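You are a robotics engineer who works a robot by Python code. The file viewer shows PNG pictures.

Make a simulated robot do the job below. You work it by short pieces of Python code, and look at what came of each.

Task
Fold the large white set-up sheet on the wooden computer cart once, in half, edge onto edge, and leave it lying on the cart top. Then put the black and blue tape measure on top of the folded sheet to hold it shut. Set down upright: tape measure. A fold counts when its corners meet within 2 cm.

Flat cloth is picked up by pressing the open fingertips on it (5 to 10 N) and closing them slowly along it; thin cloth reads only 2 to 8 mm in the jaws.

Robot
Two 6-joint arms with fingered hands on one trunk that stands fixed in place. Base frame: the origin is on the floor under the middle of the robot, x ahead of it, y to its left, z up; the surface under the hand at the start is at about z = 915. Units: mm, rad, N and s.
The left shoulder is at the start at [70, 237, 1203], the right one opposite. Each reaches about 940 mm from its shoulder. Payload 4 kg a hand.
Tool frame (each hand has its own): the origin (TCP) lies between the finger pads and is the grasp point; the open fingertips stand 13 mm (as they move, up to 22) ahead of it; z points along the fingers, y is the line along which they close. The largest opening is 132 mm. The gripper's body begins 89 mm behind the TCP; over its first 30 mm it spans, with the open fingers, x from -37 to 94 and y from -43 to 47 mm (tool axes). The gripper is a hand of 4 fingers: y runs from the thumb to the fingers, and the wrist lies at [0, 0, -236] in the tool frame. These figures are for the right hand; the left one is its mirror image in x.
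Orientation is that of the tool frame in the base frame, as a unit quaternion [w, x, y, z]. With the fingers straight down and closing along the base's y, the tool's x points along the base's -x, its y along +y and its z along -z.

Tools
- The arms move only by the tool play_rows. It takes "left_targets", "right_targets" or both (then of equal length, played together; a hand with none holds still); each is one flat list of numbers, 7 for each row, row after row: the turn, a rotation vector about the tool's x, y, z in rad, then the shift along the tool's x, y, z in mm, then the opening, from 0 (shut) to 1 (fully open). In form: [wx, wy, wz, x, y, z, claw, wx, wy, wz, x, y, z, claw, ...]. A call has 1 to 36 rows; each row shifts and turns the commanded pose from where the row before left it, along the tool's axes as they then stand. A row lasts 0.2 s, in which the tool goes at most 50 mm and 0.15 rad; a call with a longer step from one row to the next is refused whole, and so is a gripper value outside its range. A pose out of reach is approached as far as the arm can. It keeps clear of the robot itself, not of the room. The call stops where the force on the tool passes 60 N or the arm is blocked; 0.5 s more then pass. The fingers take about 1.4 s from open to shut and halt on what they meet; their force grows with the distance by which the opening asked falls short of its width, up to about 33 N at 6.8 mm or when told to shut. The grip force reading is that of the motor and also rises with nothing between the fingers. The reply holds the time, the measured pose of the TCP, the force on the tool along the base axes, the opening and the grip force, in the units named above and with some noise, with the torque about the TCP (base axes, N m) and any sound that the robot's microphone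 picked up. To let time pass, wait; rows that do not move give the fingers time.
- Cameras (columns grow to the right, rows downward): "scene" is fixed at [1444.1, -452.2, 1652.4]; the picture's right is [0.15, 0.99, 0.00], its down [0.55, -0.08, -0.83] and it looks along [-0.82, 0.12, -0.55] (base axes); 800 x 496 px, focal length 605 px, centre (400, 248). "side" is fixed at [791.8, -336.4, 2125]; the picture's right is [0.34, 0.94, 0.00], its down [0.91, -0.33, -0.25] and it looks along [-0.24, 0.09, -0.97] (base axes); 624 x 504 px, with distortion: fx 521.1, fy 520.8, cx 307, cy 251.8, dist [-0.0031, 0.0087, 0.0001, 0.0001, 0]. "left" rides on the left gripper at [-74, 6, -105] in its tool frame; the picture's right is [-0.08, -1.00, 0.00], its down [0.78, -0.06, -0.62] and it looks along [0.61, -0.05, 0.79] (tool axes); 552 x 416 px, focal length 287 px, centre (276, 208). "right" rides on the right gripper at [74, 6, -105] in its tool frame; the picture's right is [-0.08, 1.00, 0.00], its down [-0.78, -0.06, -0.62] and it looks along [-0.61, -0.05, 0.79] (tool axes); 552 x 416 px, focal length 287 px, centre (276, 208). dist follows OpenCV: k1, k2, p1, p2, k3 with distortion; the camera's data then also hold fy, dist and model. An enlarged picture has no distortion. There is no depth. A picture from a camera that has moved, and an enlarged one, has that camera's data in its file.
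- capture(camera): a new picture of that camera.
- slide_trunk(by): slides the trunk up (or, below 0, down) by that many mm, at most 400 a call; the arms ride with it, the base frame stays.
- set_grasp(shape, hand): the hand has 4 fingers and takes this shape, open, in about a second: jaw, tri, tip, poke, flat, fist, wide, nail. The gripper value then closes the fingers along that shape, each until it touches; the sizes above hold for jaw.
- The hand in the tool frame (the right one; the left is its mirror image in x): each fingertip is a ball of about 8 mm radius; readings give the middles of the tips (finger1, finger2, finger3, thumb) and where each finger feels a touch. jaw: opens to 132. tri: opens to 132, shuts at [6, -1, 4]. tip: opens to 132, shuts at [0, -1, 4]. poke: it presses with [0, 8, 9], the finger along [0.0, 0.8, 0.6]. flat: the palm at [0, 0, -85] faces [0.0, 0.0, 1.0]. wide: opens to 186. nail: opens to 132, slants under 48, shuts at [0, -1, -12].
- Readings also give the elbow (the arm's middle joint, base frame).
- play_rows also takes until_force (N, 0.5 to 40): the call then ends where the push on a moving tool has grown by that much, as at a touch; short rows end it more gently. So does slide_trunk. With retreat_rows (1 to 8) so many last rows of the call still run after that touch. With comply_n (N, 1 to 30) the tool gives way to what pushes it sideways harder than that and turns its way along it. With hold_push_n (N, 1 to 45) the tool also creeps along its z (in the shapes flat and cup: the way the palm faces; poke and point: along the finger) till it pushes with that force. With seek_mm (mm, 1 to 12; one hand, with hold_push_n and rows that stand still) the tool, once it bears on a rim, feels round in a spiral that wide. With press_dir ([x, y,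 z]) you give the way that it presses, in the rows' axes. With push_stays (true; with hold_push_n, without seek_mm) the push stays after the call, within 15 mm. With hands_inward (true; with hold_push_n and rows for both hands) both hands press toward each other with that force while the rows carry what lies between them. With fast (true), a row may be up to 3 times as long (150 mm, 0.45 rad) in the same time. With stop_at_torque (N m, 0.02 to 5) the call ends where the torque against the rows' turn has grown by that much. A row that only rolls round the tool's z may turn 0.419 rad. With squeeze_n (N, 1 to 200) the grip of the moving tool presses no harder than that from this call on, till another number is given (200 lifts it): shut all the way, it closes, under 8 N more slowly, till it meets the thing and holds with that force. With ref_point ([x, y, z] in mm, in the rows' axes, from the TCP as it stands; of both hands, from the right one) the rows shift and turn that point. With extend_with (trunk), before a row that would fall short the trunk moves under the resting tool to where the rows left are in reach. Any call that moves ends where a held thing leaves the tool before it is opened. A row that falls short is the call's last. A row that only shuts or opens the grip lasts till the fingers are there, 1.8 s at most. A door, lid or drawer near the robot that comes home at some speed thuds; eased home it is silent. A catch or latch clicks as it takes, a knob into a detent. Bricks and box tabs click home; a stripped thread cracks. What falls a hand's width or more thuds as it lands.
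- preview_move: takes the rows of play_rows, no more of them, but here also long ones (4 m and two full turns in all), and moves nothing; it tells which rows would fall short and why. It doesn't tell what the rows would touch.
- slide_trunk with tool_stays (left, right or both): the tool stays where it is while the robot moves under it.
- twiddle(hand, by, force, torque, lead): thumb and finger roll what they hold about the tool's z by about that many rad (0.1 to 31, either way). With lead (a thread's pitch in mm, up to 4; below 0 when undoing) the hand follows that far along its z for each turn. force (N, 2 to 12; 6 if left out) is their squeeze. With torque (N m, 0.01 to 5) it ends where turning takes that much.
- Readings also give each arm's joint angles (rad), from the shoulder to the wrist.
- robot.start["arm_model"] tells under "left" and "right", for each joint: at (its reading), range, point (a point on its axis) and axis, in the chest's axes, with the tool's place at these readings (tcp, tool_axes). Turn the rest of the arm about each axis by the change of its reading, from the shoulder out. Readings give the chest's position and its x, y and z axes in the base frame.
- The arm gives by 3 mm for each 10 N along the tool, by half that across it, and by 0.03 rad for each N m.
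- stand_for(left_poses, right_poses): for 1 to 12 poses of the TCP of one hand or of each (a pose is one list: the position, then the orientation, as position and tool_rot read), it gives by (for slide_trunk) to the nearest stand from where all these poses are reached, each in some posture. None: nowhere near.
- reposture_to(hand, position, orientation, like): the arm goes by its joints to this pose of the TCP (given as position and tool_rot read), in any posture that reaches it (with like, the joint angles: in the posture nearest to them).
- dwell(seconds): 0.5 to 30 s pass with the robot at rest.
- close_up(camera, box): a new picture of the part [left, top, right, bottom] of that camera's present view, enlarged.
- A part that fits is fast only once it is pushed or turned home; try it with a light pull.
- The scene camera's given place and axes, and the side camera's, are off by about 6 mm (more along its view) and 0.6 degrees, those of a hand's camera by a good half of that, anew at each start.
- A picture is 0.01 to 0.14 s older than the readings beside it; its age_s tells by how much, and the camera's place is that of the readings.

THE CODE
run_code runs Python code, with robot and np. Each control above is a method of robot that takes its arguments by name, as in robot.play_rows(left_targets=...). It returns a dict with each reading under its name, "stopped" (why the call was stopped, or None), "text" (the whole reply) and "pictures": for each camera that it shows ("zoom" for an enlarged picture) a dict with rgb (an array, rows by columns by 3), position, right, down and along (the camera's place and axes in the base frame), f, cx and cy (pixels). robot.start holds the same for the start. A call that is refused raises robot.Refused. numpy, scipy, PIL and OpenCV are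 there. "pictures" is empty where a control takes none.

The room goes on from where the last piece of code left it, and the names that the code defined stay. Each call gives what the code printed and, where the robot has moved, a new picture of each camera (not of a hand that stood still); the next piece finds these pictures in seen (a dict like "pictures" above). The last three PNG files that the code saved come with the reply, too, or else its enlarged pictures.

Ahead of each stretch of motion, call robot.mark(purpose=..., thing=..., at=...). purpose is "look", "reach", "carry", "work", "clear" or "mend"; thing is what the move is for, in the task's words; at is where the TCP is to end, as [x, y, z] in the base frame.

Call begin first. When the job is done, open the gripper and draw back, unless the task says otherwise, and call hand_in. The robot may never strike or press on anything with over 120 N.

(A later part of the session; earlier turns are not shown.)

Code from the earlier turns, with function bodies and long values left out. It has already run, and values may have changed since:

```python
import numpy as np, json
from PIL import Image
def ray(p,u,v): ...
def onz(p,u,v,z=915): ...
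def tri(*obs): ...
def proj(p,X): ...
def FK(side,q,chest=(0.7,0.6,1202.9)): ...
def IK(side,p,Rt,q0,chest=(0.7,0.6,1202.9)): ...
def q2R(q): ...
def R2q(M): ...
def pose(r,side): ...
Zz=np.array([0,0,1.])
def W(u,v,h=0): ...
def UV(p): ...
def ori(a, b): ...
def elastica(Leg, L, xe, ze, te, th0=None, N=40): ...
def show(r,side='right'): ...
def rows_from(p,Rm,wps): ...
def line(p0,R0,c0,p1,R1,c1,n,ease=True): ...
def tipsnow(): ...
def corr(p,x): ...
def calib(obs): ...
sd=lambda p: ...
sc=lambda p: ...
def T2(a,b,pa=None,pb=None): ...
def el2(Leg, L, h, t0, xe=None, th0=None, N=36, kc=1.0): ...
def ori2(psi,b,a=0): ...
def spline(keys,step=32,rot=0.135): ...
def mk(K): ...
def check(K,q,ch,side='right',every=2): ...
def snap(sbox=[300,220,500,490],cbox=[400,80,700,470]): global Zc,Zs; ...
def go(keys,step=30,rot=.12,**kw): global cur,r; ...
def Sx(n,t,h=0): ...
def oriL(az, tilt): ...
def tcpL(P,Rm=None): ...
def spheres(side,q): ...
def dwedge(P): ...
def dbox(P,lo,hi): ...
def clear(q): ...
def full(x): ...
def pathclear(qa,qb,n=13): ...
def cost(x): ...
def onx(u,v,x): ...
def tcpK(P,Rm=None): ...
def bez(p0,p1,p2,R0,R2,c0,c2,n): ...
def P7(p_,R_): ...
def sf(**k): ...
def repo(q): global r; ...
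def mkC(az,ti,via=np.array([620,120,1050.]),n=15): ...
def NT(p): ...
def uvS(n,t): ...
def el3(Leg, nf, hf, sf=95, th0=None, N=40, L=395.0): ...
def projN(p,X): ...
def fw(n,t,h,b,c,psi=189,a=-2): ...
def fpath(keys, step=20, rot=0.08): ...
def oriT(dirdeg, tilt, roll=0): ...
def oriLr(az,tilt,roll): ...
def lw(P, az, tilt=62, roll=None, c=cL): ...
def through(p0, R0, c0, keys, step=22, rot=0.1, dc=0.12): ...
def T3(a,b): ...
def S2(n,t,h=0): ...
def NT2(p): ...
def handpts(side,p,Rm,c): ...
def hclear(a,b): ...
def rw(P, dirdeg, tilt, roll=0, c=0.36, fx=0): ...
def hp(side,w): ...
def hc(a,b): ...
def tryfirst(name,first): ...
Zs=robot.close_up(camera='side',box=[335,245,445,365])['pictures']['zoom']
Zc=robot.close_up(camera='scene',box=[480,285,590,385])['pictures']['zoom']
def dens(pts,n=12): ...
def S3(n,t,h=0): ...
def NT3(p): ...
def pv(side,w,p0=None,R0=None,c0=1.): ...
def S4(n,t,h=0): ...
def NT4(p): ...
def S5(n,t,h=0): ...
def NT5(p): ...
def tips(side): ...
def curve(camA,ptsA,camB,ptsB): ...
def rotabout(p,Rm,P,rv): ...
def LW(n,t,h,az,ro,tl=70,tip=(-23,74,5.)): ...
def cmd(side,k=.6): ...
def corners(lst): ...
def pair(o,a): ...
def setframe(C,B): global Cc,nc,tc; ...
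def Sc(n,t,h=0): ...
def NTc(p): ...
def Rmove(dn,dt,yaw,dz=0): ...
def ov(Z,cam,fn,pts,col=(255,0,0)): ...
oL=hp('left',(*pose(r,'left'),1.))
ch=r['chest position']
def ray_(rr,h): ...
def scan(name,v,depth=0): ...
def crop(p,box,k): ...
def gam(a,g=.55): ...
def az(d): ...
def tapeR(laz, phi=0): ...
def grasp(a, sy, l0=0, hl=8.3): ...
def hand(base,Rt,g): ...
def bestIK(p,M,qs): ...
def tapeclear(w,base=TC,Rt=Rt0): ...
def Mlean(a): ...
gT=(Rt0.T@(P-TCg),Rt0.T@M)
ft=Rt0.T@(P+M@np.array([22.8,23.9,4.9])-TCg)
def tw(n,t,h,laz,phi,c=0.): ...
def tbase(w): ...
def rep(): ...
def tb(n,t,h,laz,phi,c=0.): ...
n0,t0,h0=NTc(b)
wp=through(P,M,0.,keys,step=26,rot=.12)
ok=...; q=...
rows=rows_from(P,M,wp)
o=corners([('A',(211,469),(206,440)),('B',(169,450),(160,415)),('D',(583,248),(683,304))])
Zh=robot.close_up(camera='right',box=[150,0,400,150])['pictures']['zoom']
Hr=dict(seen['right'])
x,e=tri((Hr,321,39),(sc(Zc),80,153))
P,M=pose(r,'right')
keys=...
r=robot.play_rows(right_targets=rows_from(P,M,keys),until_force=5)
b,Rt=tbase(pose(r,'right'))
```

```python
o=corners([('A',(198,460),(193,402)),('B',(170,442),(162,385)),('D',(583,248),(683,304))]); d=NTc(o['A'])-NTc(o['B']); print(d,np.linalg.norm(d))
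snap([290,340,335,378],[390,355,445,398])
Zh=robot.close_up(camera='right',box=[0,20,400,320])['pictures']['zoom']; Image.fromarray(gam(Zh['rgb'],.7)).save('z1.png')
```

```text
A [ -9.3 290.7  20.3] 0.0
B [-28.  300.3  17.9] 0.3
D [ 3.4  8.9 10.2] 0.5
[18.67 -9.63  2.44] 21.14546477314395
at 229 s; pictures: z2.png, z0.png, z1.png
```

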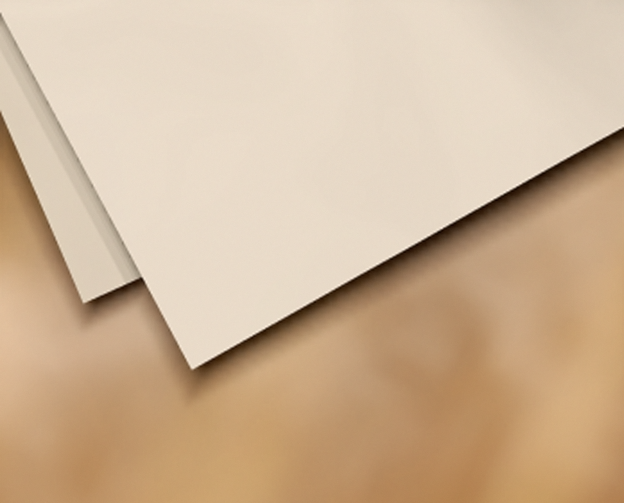

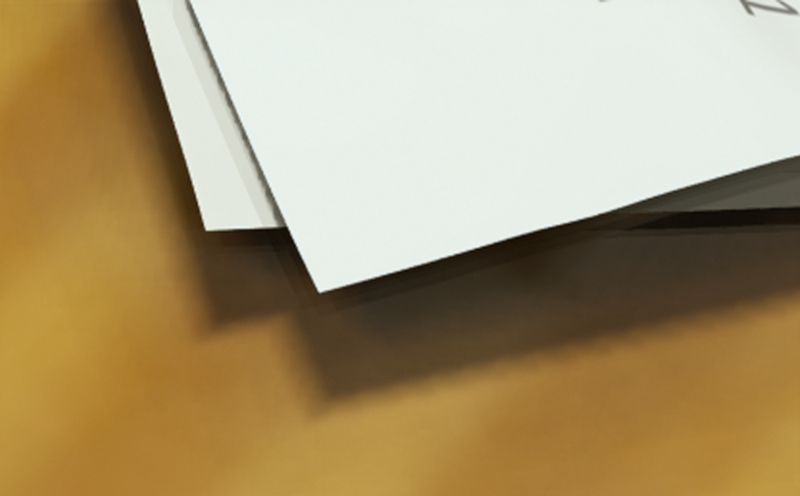

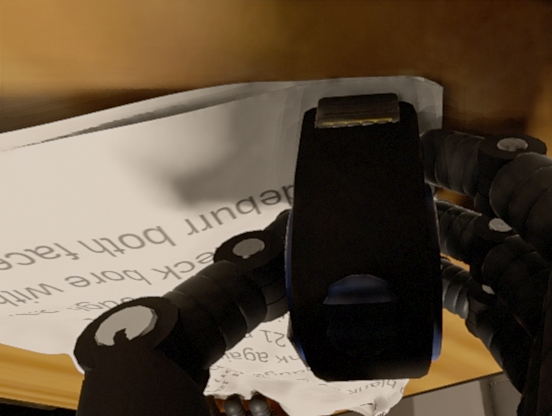

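```python
P,M=cmd('left'); Pm,_=pose(r,'left')
keys=[(Pm+np.array([0,0,3]),M,1.),(Pm+np.array([-2,10,22]),M,1.),(Pm+np.array([-6,42,40]),M,1.)]
wp=through(P,M,1.,keys,step=12)
q=np.array(r['left_joint angles'])
for w in wp:
    q,e=IK('left',w[0],w[1],q,ch); print(np.round(w[0]),round(e,1),np.round(q,2),np.round(clear(q)))
rows=rows_from(P,M,wp); o=robot.preview_move(left_targets=rows); print(o['text'][:100])
if 'every row is in reach' in o['text']:
    robot.mark(purpose='clear',thing='set-up sheet',at=[float(x) for x in wp[-1][0]])
    r=robot.play_rows(left_targets=rows); rep(); print(tips('left'))
    snap([270,240,420,380],[385,255,575,410])
```

```text
[661. -81. 987.] 0.0 [ 0.58 -0.15  0.    0.83 -1.91  1.25 -1.66] [270. 137. -31.]
[661. -81. 998.] 0.0 [ 0.57 -0.15  0.    0.88 -1.92  1.26 -1.62] [271. 134. -20.]
[ 661.  -79. 1009.] 0.0 [ 0.56 -0.15  0.    0.94 -1.93  1.27 -1.58] [270. 132.  -9.]
[ 659.  -72. 1018.] 0.0 [ 0.54 -0.15  0.    0.99 -1.94  1.29 -1.55] [267. 129.   0.]
[ 658.  -65. 1025.] 0.0 [ 0.53 -0.14  0.    1.02 -1.94  1.31 -1.52] [263. 127.   7.]
[ 657.  -55. 1031.] 0.0 [ 0.52 -0.12  0.    1.06 -1.93  1.33 -1.5 ] [257. 125.  13.]
[ 656.  -44. 1036.] 0.0 [ 0.52 -0.1   0.    1.09 -1.92  1.34 -1.48] [250. 124.  18.]
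[ 655.  -39. 1037.] 0.0 [ 0.51 -0.09  0.    1.1  -1.91  1.35 -1.48] [245. 124.  19.]
every row is in reach
left fingertips at the last pose, as now bent (base frame): [[675.0, -20.0, 96
None F [-0.6, 0.3, 3.2] T [0.03, -0.01, 0.02] L [-0.2, -0.1, 0.6] [-218.1  261.1   11.7] ['right_touch: [[22.8, 15.6, 4.8], [0.0, 16.1, 4.4], [-22.9, 15.8, 5.0], [0.3, -16.1, 2.7]]']
[array([-18.6, -31.6,  51.5]), array([-41.5, -31.4,  52.4]), array([-64.3, -31.6,  52. ]), array([-41.9,   3.7, 197.1])]
at 231 s; pictures: scene, left, side, z2.png, z0.png
```

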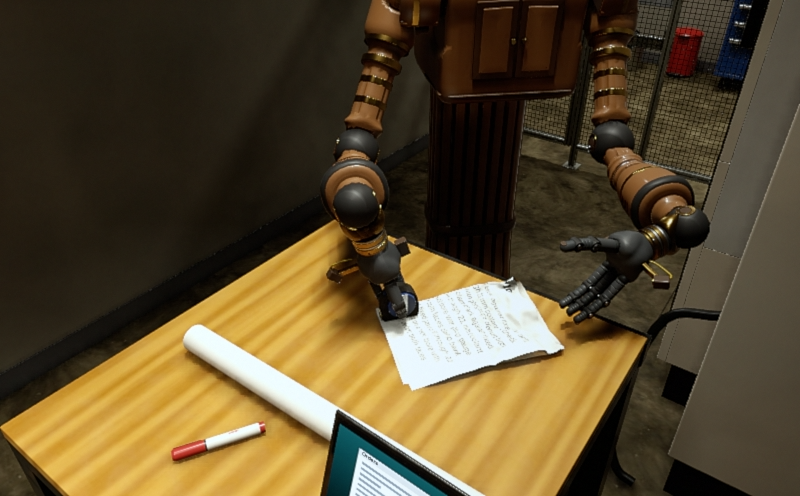

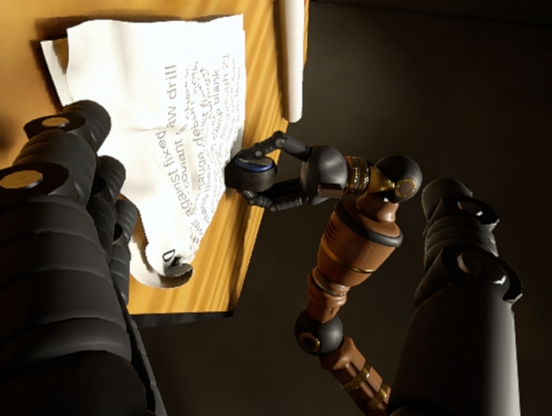

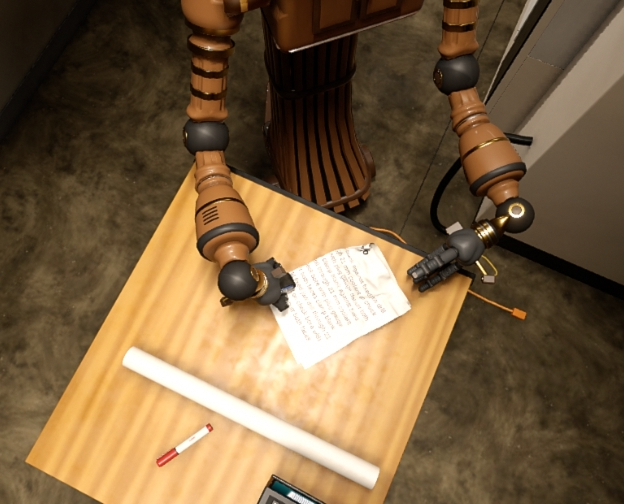

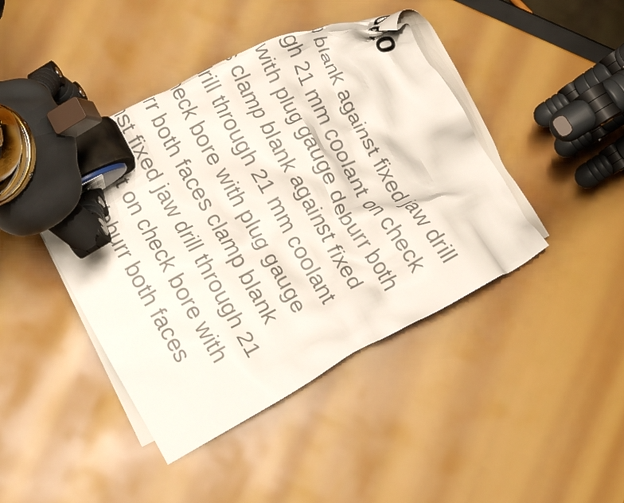

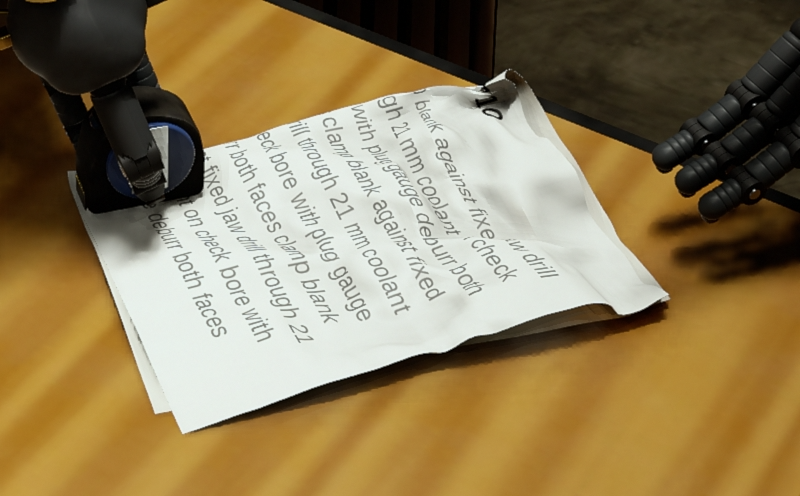

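```python
o=corners([('A',(168,464),(183,434)),('B',(140,447),(155,414))]); d=NTc(o['A'])-NTc(o['B']); print(d,np.linalg.norm(d))
snap([375,275,430,325],[520,325,580,372])
```

```text
A [ -6.  288.4  -0.1] 0.0
B [-24.  297.7   0. ] 0.6
[17.98 -9.29 -0.13] 20.239407370384065
at 231 s; pictures: z2.png, z0.png
```

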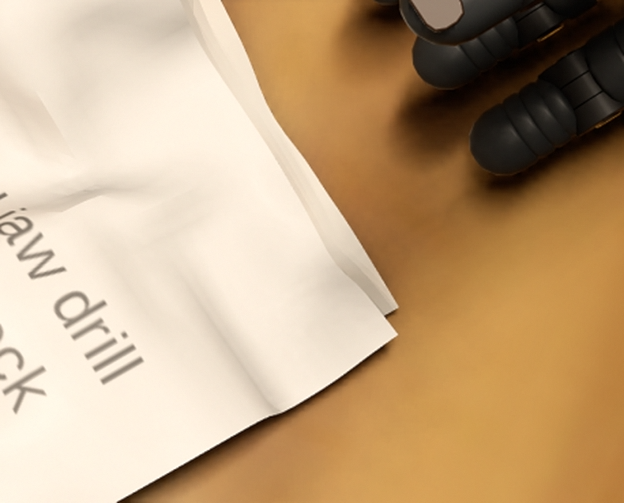

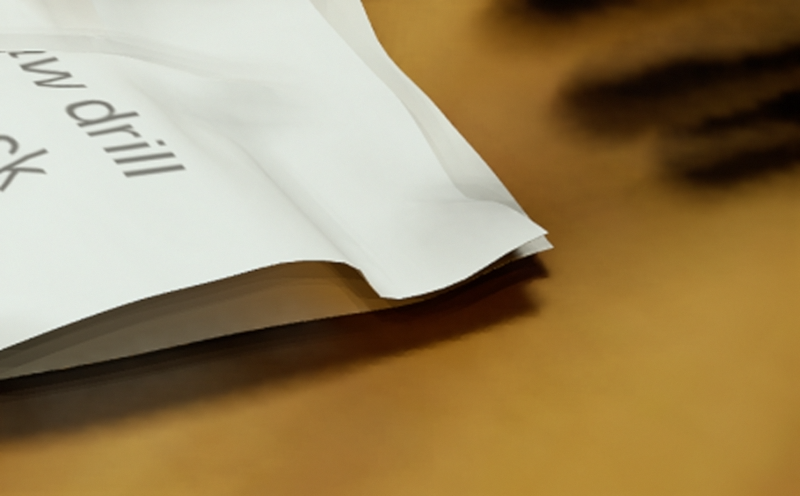

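```python
o2=corners([('D',(397,335),(548,233)),('C',(398,309),(553,247))]); d=NTc(o2['D'])-NTc(o2['C']); print(d,np.linalg.norm(d))
print('CB',np.linalg.norm(o2['C']-o['B']),'DA',np.linalg.norm(o2['D']-o['A']))
```

```text
D [ 2.6  8.4 16.2] 0.4
C [-2.5  2.4  6.8] 0.4
[5.17 5.92 9.43] 12.275551683337127
CB 296.12603423897883 DA 280.6672155263982
at 231 s; pictures: none, as the robot has not moved
```

```python
P,M=pose(r,'right'); P=P-Zz*2.5; b,Rt=tbase((P,M)); n0,t0,h0=NTc(b)
keys=[tb(n0+2,t0,h0+26,-82,-3),tb(-150,228,48,-87,-14),tw(-75,216,44,-94,-30),tw(-60,212,27,-95,-33)]
wpR=through(P,M,0.,keys,step=26,rot=.12)
PL,ML=pose(r,'left')
wpL=through(PL,ML,1.,[LW(-23,8,42,101.3,0,76),LW(-24,18,26,101.3,0,76)],step=12)
wpL=[(PL,ML,1.)]*(len(wpR)-len(wpL))+wpL
q=np.array(r['right_joint angles']); ok=True
for w in wpR+[tw(-68,228,9,-95,-33),tw(-68,228,11,-95,0)]:
    q,e=IK('right',w[0],w[1],q,ch); b,Rt=tbase(w); a=hp('right',w)
    print(np.round(NTc(b)),round(e,1),np.round(q[[1,3,4,5]],2),round((a[0][:,2]-a[1]).min()-915),pair(oL,a)[0]); ok&=(e<.5)
print(IK('left',*LW(-24,19,8,101.3,0,76)[:2],np.array(r['left_joint angles']),ch))
rR,rL=rows_from(P,M,wpR),rows_from(PL,ML,wpL); o=robot.preview_move(right_targets=rR,left_targets=rL); print(o['text'][:100])
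if ok and 'every row is in reach' in o['text']:
    robot.mark(purpose='mend',thing='tape measure',at=[float(x) for x in wpR[-1][0]])
    r=robot.play_rows(right_targets=rR,left_targets=rL); rep(); print(tips('left'))
    snap([270,240,420,380],[385,255,575,410])
```

```text
[-195.  241.   12.] 0.0 [ 0.37  1.43 -2.48  1.86] 11 209
[-189.  240.   32.] 0.0 [ 0.39  1.52 -2.43  1.84] 31 212
[-163.  232.   46.] 0.0 [ 0.38  1.57 -2.44  1.76] 44 199
[-137.  224.   48.] 0.0 [ 0.34  1.57 -2.48  1.67] 45 180
[-110.  217.   48.] 0.0 [ 0.3   1.55 -2.54  1.6 ] 45 162
[-83. 210.  48.] 0.0 [ 0.25  1.52 -2.59  1.51] 44 143
[-57. 204.  47.] 0.0 [ 0.21  1.5  -2.64  1.42] 43 125
[-37. 200.  41.] 0.0 [ 0.18  1.46 -2.69  1.32] 35 110
[-31. 198.  31.] 0.0 [ 0.16  1.44 -2.7   1.26] 26 105
[-39. 214.  13.] 0.0 [ 0.2   1.4  -2.66  1.22] 8 123
[-40. 214.   1.] 0.0 [ 0.15  0.63 -2.74  1.55] 1 128
(array([ 0.57, -0.16,  0.  ,  0.88, -1.93,  1.25, -1.62]), np.float64(7.08877642848043e-13))
every row is in reach
left fingertips at the last pose, as now bent (base frame): [[680.0, -70.0, 94
None F [0.0, 0.5, -2.0] T [0.01, -0.06, 0.01] L [-0.1, 0.4, 0.3] [-61.8 212.4  30.7] ['right_touch: [[22.9, 16.9, 5.4], [-0.3, 16.0, 5.1], [-23.0, 16.3, 5.6], [0.2, -16.1, 3.3]]']
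[array([-24. ,  19.4,  26.5]), array([-46.9,  19.6,  27.4]), array([-69.7,  19.4,  27. ]), array([-47.3,  54.7, 172.1])]
at 234 s; pictures: scene, right, left, side, z2.png, z0.png
```

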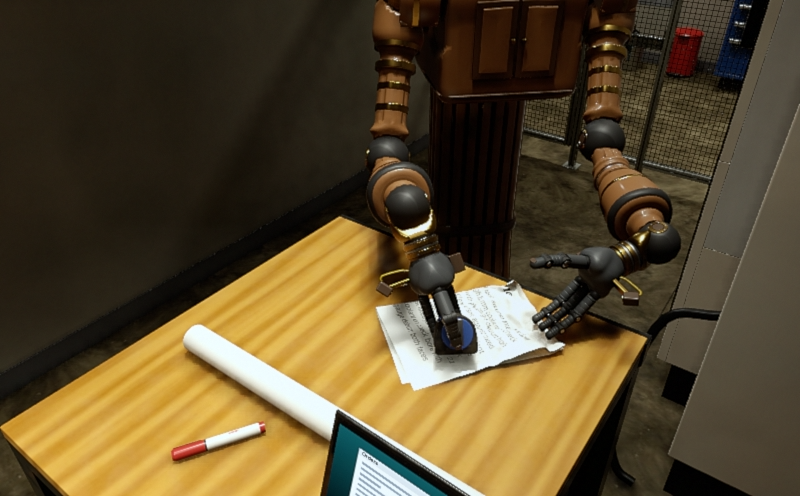

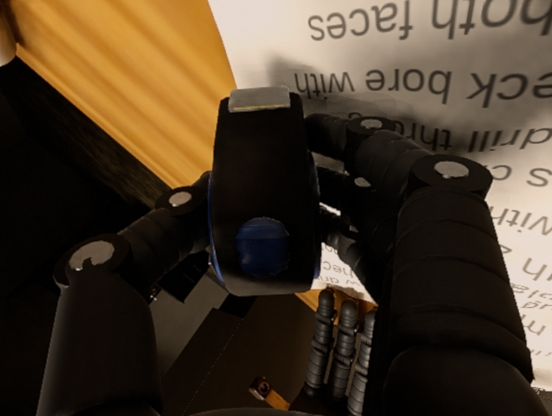

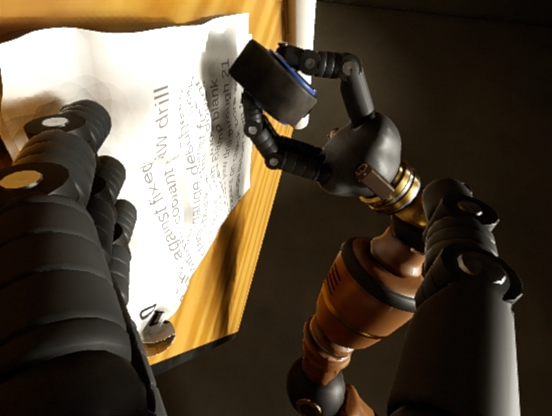

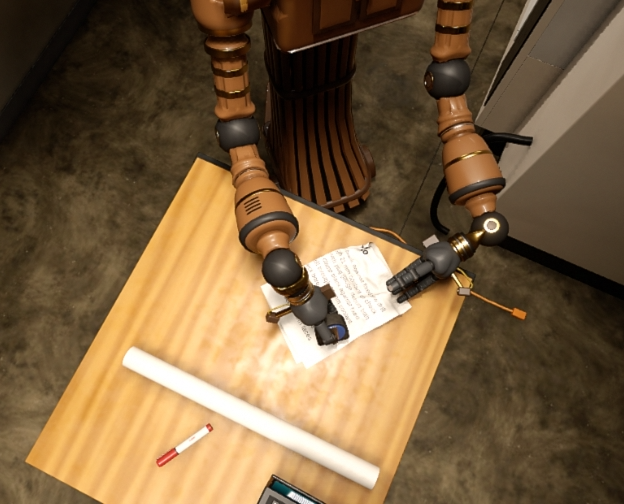

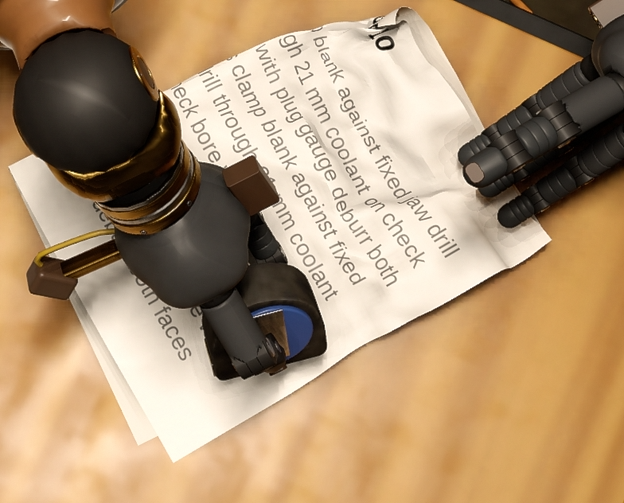

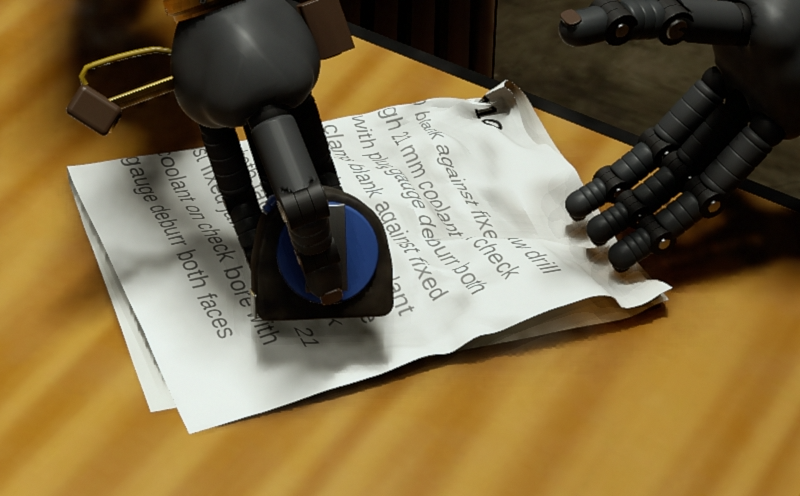

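```python
o=corners([('A',(174,463),(189,434)),('B',(137,445),(151,412)),('D',(550,241),(672,287))]); d=NTc(o['A'])-NTc(o['B']); print(d,np.linalg.norm(d))
snap([375,275,430,325],[520,325,580,372])
Zh=robot.close_up(camera='left',box=[200,20,330,150])['pictures']['zoom']; Image.fromarray(gam(Zh['rgb'],.6)).save('z1.png')
```

```text
A [ -4.7 285.2   0. ] 0.4
B [-26.1 298.9  -0.2] 0.4
D [ 1.1  6.7 19.9] 0.1
[ 21.41 -13.7    0.21] 25.414789290823265
at 234 s; pictures: z2.png, z0.png, z1.png
```

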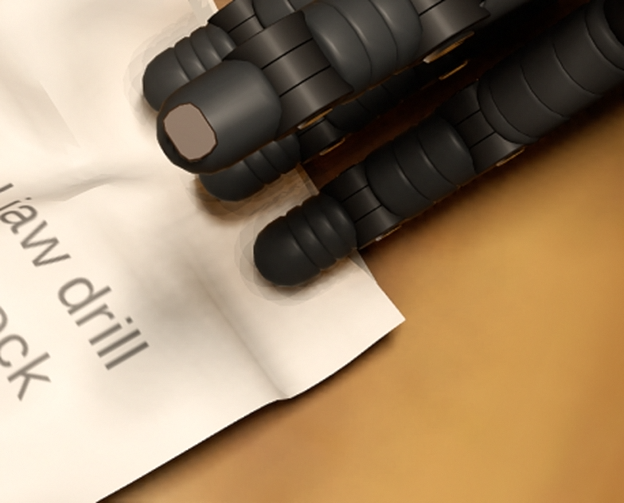

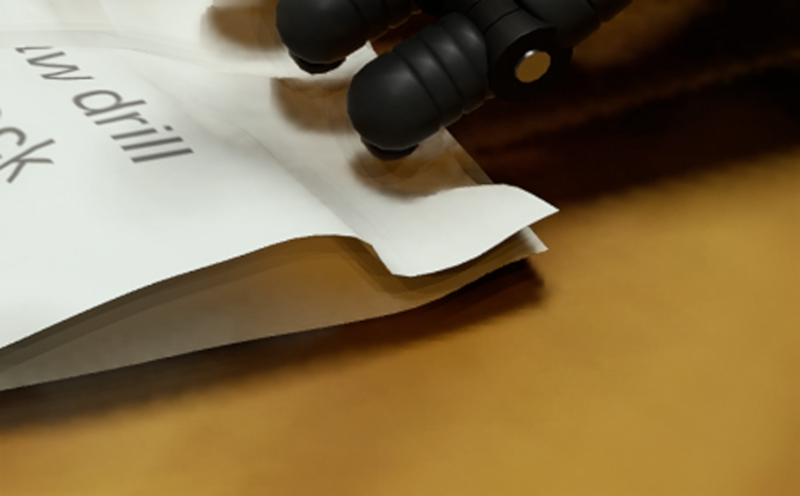

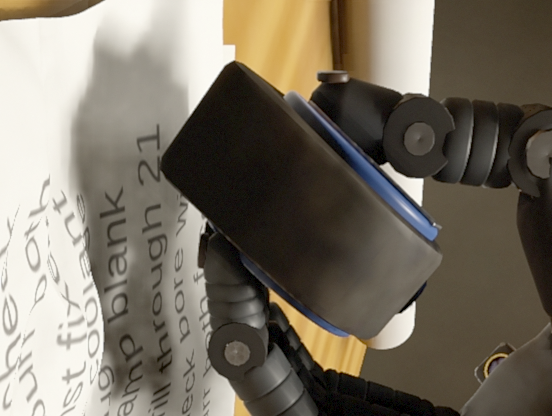

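```python
PL,ML=pose(r,'left'); w=LW(-24,18,11,101.3,0,76)
robot.mark(purpose='work',thing='set-up sheet',at=[float(x) for x in w[0]])
wp=[(PL+(w[0]-PL)*s,w[1],1.) for s in (.4,.8,1,1,1,1)]
r=robot.play_rows(left_targets=rows_from(PL,ML,wp),hold_push_n=14,press_dir=list(ML.T@-Zz),push_stays=True)
rep(); print(tips('left'))
P,M=pose(r,'right')
wp=[(P-Zz*k,M,0.) for k in (6,12,16,18,19.5,21,22,23,24,25)]
robot.mark(purpose='work',thing='set-up sheet',at=[float(x) for x in P-21*Zz])
r=robot.play_rows(right_targets=rows_from(P,M,wp),until_force=2.5)
rep(); snap([270,240,420,380],[385,255,575,410])
```

```text
None F [-0.1, 0.1, -2.1] T [-0.03, -0.04, -0.01] L [0.3, -0.3, 17.6] [-64.1 210.2  31.7] ['left_still pressing with: 14', 'right_touch: [[23.6, 16.4, 4.3], [-0.1, 16.3, 4.9], [-22.9, 16.2, 5.0], [-0.3, -16.6, 3.0]]']
[array([-23.9,  20.4,   9. ]), array([-46.4,  21.1,   9.6]), array([-69.4,  19.8,   8.8]), array([-47.1,  52.3, 151. ])]
stopped in row 10 (right hand): the force on the tool change F [-0.7, 0.3, 0.2] T [0.01, 0.06, -0.01] L [1.4, -2.5, 13.7] [-62.4 210.4   9.3] ['left_still pressing with: 14', 'right_touch: [[22.7, 16.0, 4.9], [-0.4, 15.7, 5.1], [-21.8, 15.4, 4.8], [0.2, -16.4, 3.3]]']
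at 238 s; pictures: scene, right, left, side, z2.png, z0.png
```

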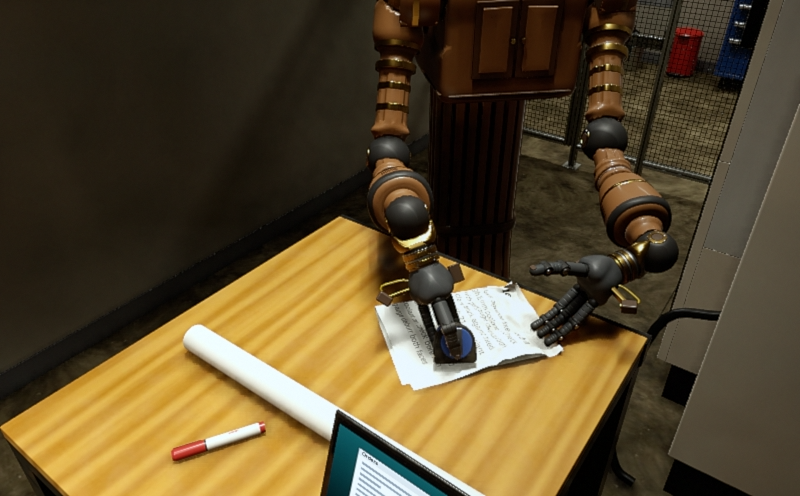

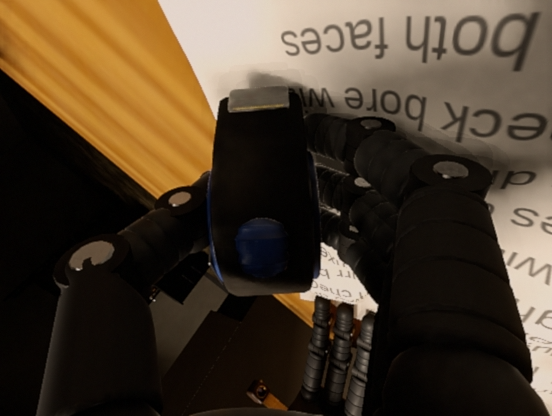

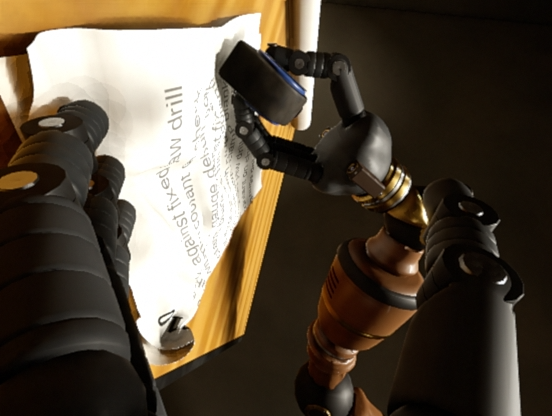

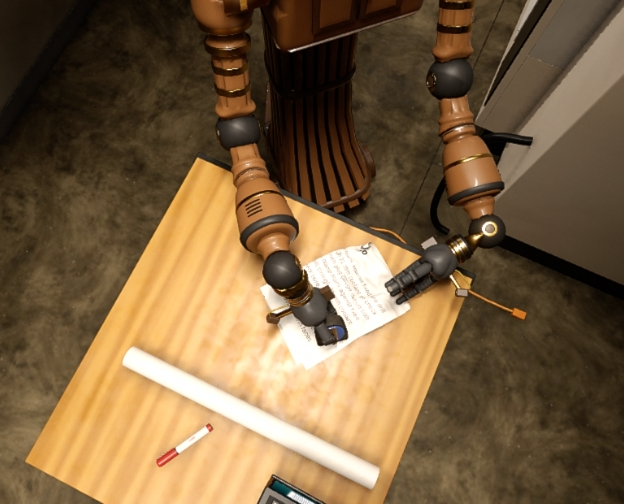

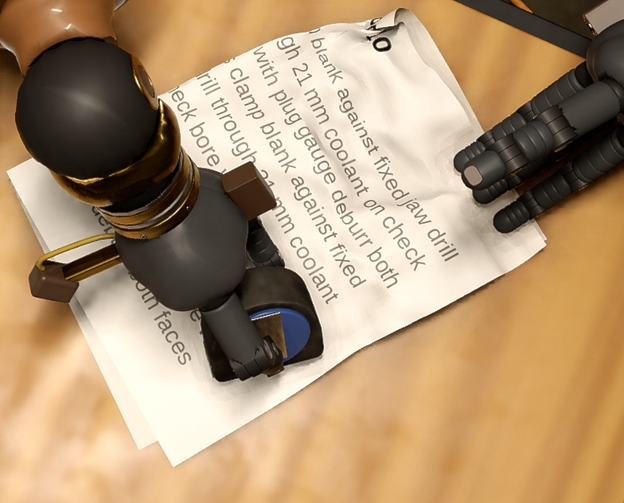

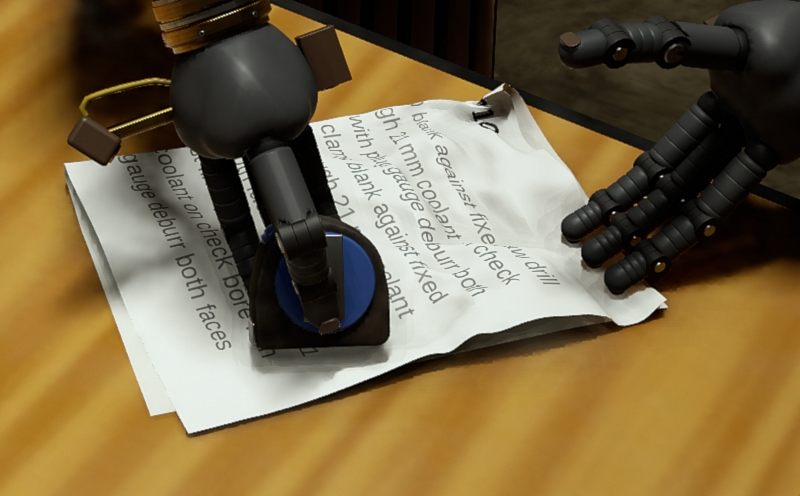

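```python
o=corners([('A',(174,468),(188,435)),('B',(138,449),(150,416))]); print(NTc(o['A'])-NTc(o['B']))
Hprev=seen['right']
P,M=pose(r,'right'); P=P-Zz*.7
dv=12*(-.2*nc+.98*tc)
wp=[(P+dv*s,M,0.) for s in (0,0,.08,.22,.4,.58,.76,.92,1)]
robot.mark(purpose='work',thing='set-up sheet',at=[float(x) for x in P+dv])
r=robot.play_rows(right_targets=rows_from(P,M,wp),hold_push_n=3,press_dir=list(M.T@-Zz),push_stays=True)
rep(); snap([270,240,420,380],[385,255,575,410])
```

```text
A [ -2.  286.8   2.6] 0.4
B [-23.8 300.   -0.5] 0.0
[ 21.8  -13.11   3.06]
None F [-1.1, 1.4, 1.3] T [-0.02, 0.1, 0.0] L [0.8, -1.9, 13.5] [-66.  223.2   8.8] ['left_still pressing with: 14', 'right_still pressing with: 3', 'right_touch: [[23.1, 16.8, 5.2], [-0.3, 16.1, 4.8], [-23.0, 15.6, 5.5], [0.0, -15.9, 3.7]]']
at 241 s; pictures: scene, right, side, z2.png, z0.png
```

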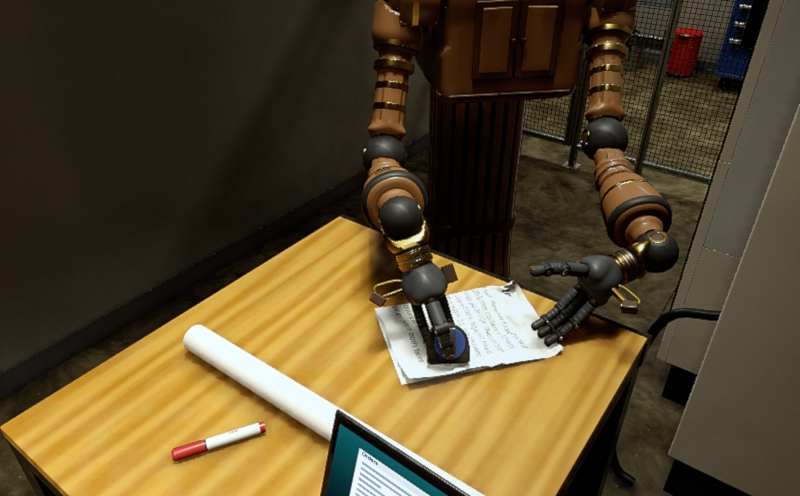

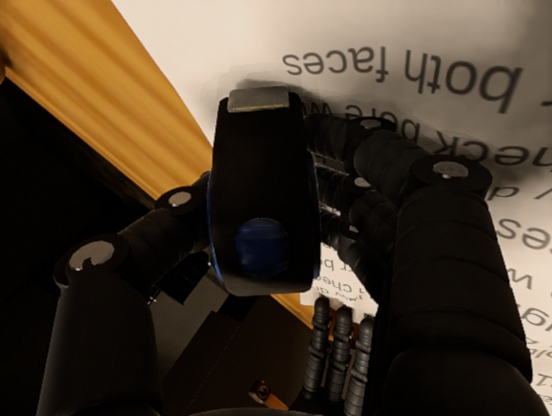

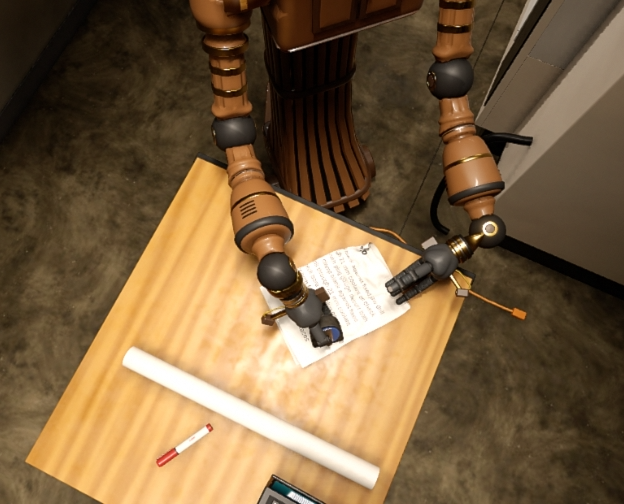

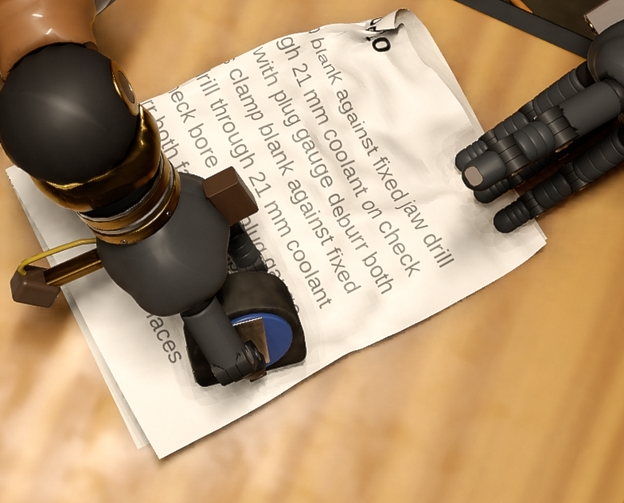

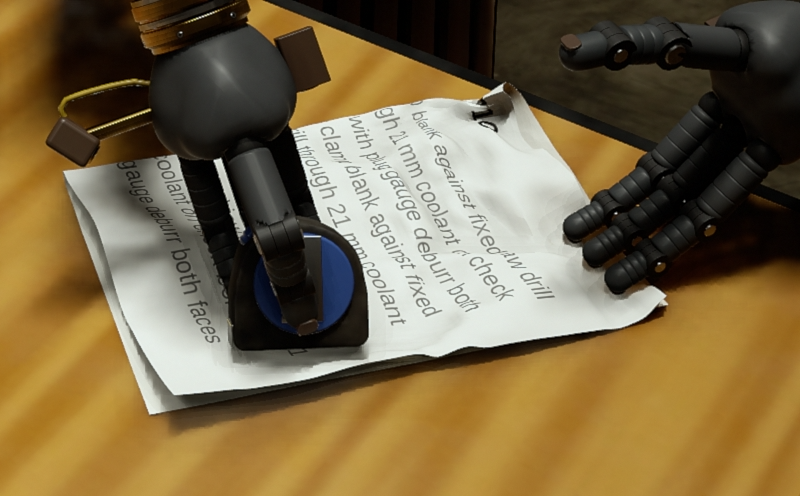

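```python
o=corners([('A',(160,459),(173,396)),('B',(139,449),(149,415))]); d=NTc(o['A'])-NTc(o['B']); print(d,np.linalg.norm(d))
se=curve(sd(Zs),[(148,437),(135,412),(120,384),(100,347),(80,308),(50,250),(25,203),(7,170)],sc(Zc),[(173,396),(152,365),(135,333),(120,295),(102,245),(85,205),(64,171)])
fr=curve(sd(Zs),[(190,443),(230,420),(270,397),(310,376),(345,353),(400,332),(450,304),(500,277)],sc(Zc),[(173,396),(220,391),(280,385),(340,370),(400,358),(420,355),(437,358),(470,347),(520,343),(570,334),(620,328),(650,313),(665,295)])
```

```text
A [-10.6 291.9  23.8] 0.5
B [-23.6 300.    0.4] 0.6
[13.07 -8.03 23.43] 28.00499162857328
(148, 437) [-26.1 291.   17.6] 0.1
(135, 412) [-43.9 289.9  10.5] 0.1
(120, 384) [-64.1 289.1   6.5] 0.1
(100, 347) [-90.9 288.2   6.5] 0.0
(80, 308) [-118.5  286.9   10.5] 0.1
(50, 250) [-160.1  284.7   14.3] 0.1
(25, 203) [-195.6  283.2   11.1] 0.1
(7, 170) [-221.8  282.2    4.8] 0.0
(190, 443) [ -9.1 270.2  20.9] 0.2
(230, 420) [ -8.5 241.1  15.4] 0.2
(270, 397) [ -7.8 212.3  14.2] 0.1
(310, 376) [ -6.  183.8  14.5] 0.2
(345, 353) [ -6.8 156.5  10.7] 0.1
(400, 332) [  0.1 119.4  12. ] 0.1
(450, 304) [ 1.3 81.5  6.5] 0.3
(500, 277) [ 3.6 43.   2.8] 0.3
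at 241 s; pictures: none, as the robot has not moved
```

```python
P,M=pose(r,'right'); P=P-Zz*.9
dv=10*(-.5*nc+.866*tc)
wp=[(P+dv*s,M,0.) for s in (0,.08,.22,.4,.58,.76,.92,1)]
robot.mark(purpose='work',thing='set-up sheet',at=[float(x) for x in P+dv])
r=robot.play_rows(right_targets=rows_from(P,M,wp),hold_push_n=4,press_dir=list(M.T@-Zz),push_stays=True)
rep(); snap([270,240,420,380],[385,255,575,410])
```

```text
None F [-0.3, 4.3, 2.2] T [-0.01, -0.01, -0.05] L [0.3, -0.3, 13.2] [-69.6 228.7   8.1] ['left_still pressing with: 14', 'right_still pressing with: 4', 'right_touch: [[23.5, 15.3, 5.3], [0.2, 16.1, 5.4], [-22.8, 16.2, 4.4], [0.1, -15.5, 2.7]]']
at 243 s; pictures: scene, right, side, z2.png, z0.png
```

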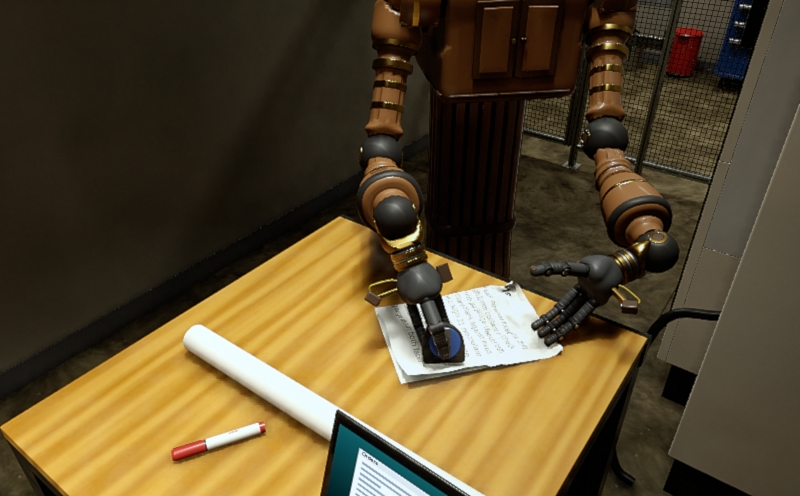

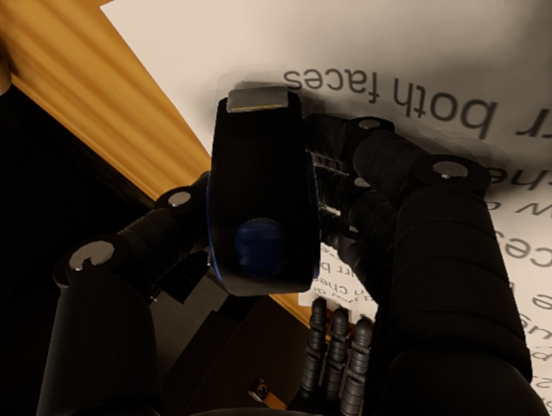

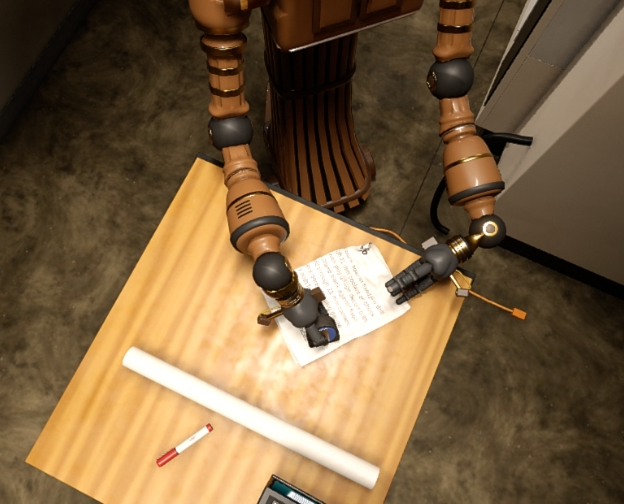

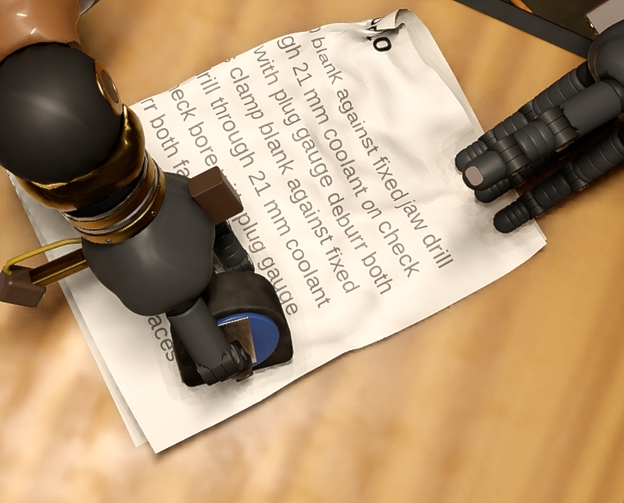

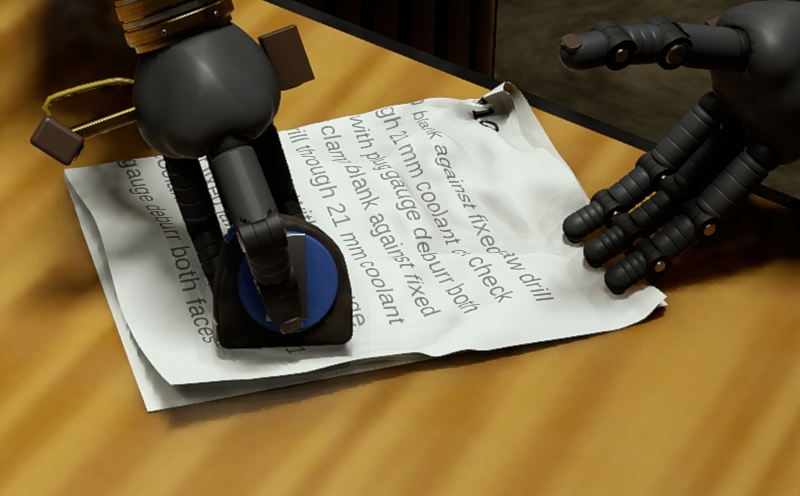

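```python
o=corners([('A',(156,454),(171,385)),('B',(137,447),(147,412))]); d=NTc(o['A'])-NTc(o['B']); print(d,np.linalg.norm(d))
se=curve(sd(Zs),[(145,433),(133,409),(120,384),(100,347),(80,308),(62,277)],sc(Zc),[(171,385),(150,358),(133,328),(120,292),(102,243),(85,203),(65,169)])
snap([375,275,430,325],[520,325,580,372])
```

```text
A [-14.1 292.2  28.2] 0.1
B [-25.3 300.4   1.1] 0.6
[11.2  -8.27 27.19] 30.546688135851664
(145, 433) [-28.9 291.3  21.7] 0.0
(133, 409) [-46.  290.2  14.1] 0.0
(120, 384) [-64.  289.2   8.9] 0.0
(100, 347) [-90.8 288.2   6.9] 0.1
(80, 308) [-118.4  286.6   10.6] 0.1
(62, 277) [-140.4  286.8   19.2] 0.0
at 243 s; pictures: z2.png, z0.png
```

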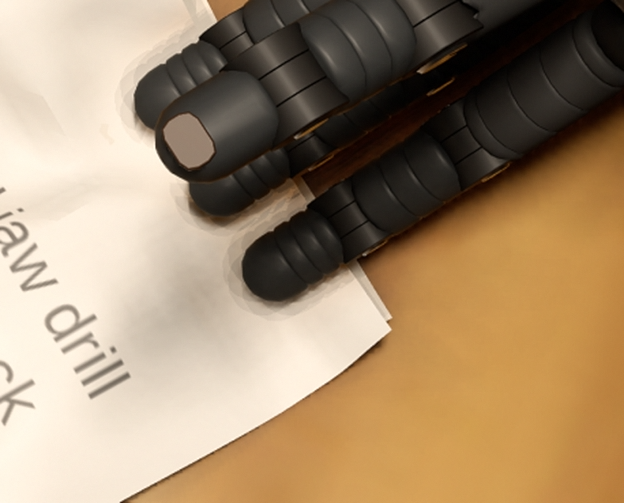

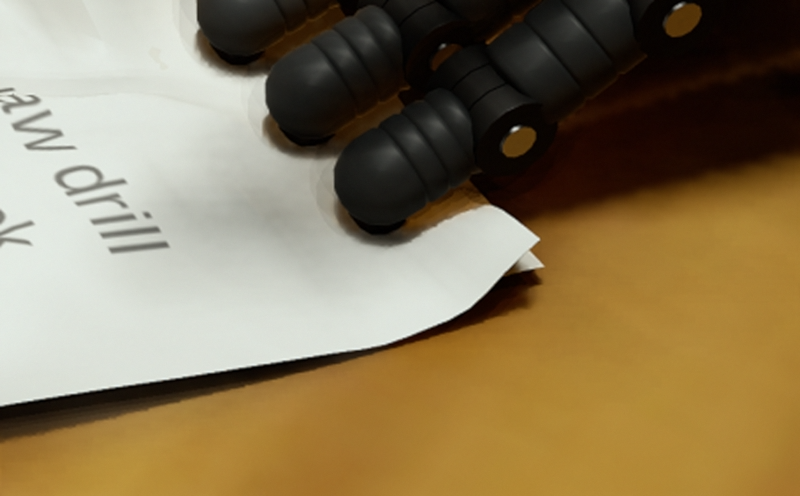

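```python
P,M=pose(r,'right'); b,Rt=tbase((P,M))
phi0=np.degrees(np.arcsin(-Rt[2,1])); laz0=np.degrees(np.arctan2(Rt[1,0],Rt[0,0])); print(phi0,laz0,np.degrees(np.arcsin(Rt[2,0])))
f0=NTc(b+Rt@ft); print(f0)
N=14; ss=(1-np.cos(np.linspace(0,np.pi,N+1)[1:]))/2*.5+np.linspace(0,1,N+1)[1:]*.5
wp=[]
for s in ss:
    ph=phi0*(1-s); a_=np.radians(abs(ph))
    dh=max(0,2.6-6.5*np.sin(a_)-9.7*(1-np.cos(a_)))
    wp.append(tw(f0[0]-1.0*s,f0[1]+3*min(1,s*1.6),f0[2]+dh,laz0,ph))
q=np.array(r['right_joint angles'])
for w in wp[::4]+wp[-1:]:
    q,e=IK('right',w[0],w[1],q,ch); print(round(e,1),np.round(q,2))
rows=rows_from(P,M,wp); o=robot.preview_move(right_targets=rows); print(o['text'][:60])
if 'every row is in reach' in o['text']:
    robot.mark(purpose='carry',thing='tape measure',at=[float(x) for x in wp[-1][0]])
    # the push direction rides with the tool, so it is renewed halfway
    k=7
    r=robot.play_rows(right_targets=rows[:7*k],hold_push_n=4,press_dir=list(wp[3][1].T@-Zz),push_stays=True); rep()
    r=robot.play_rows(right_targets=rows[7*k:],hold_push_n=4,press_dir=list(wp[10][1].T@-Zz),push_stays=True); rep()
    b,Rt=tbase(pose(r,'right')); print(NTc(b),Rt[:,2])
    snap([270,240,420,380],[385,255,575,410])
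```

```text
-32.94095874915192 -95.08211303153595 -0.05902098098596732
[-71.06 228.82   7.38]
0.0 [ 0.39  0.2   0.    1.39 -2.66  1.24 -0.06]
0.0 [ 0.5   0.19  0.    1.26 -2.67  1.38 -0.04]
0.0 [ 0.67  0.18  0.    1.01 -2.69  1.52 -0.03]
0.0 [ 0.84  0.16  0.    0.72 -2.73  1.56 -0.05]
0.0 [ 0.88  0.16  0.    0.66 -2.73  1.56 -0.05]
every row is in reach
right fingertips at the last pose, as 
None F [1.4, -0.5, 2.1] T [0.04, -0.01, 0.04] L [0.2, 0.3, 14.4] [-70.8 234.6  10.3] ['left_still pressing with: 14', 'right_still pressing with: 4', 'right_touch: [[22.5, 15.2, 4.2], [0.3, 16.5, 5.1], [-22.5, 16.4, 5.0], [0.3, -15.7, 3.8]]']
None F [0.6, -0.1, 1.7] T [0.01, -0.06, 0.01] L [0.0, -0.6, 13.8] [-71.4 234.   13.7] ['left_still pressing with: 14', 'right_still pressing with: 4', 'right_touch: [[22.6, 16.2, 5.3], [-1.1, 15.8, 5.9], [-22.6, 15.9, 4.5], [-0.4, -16.2, 2.5]]']
[-45.22 219.58   4.2 ] [-0.  0.  1.]
at 247 s; pictures: scene, right, side, z2.png, z0.png
```

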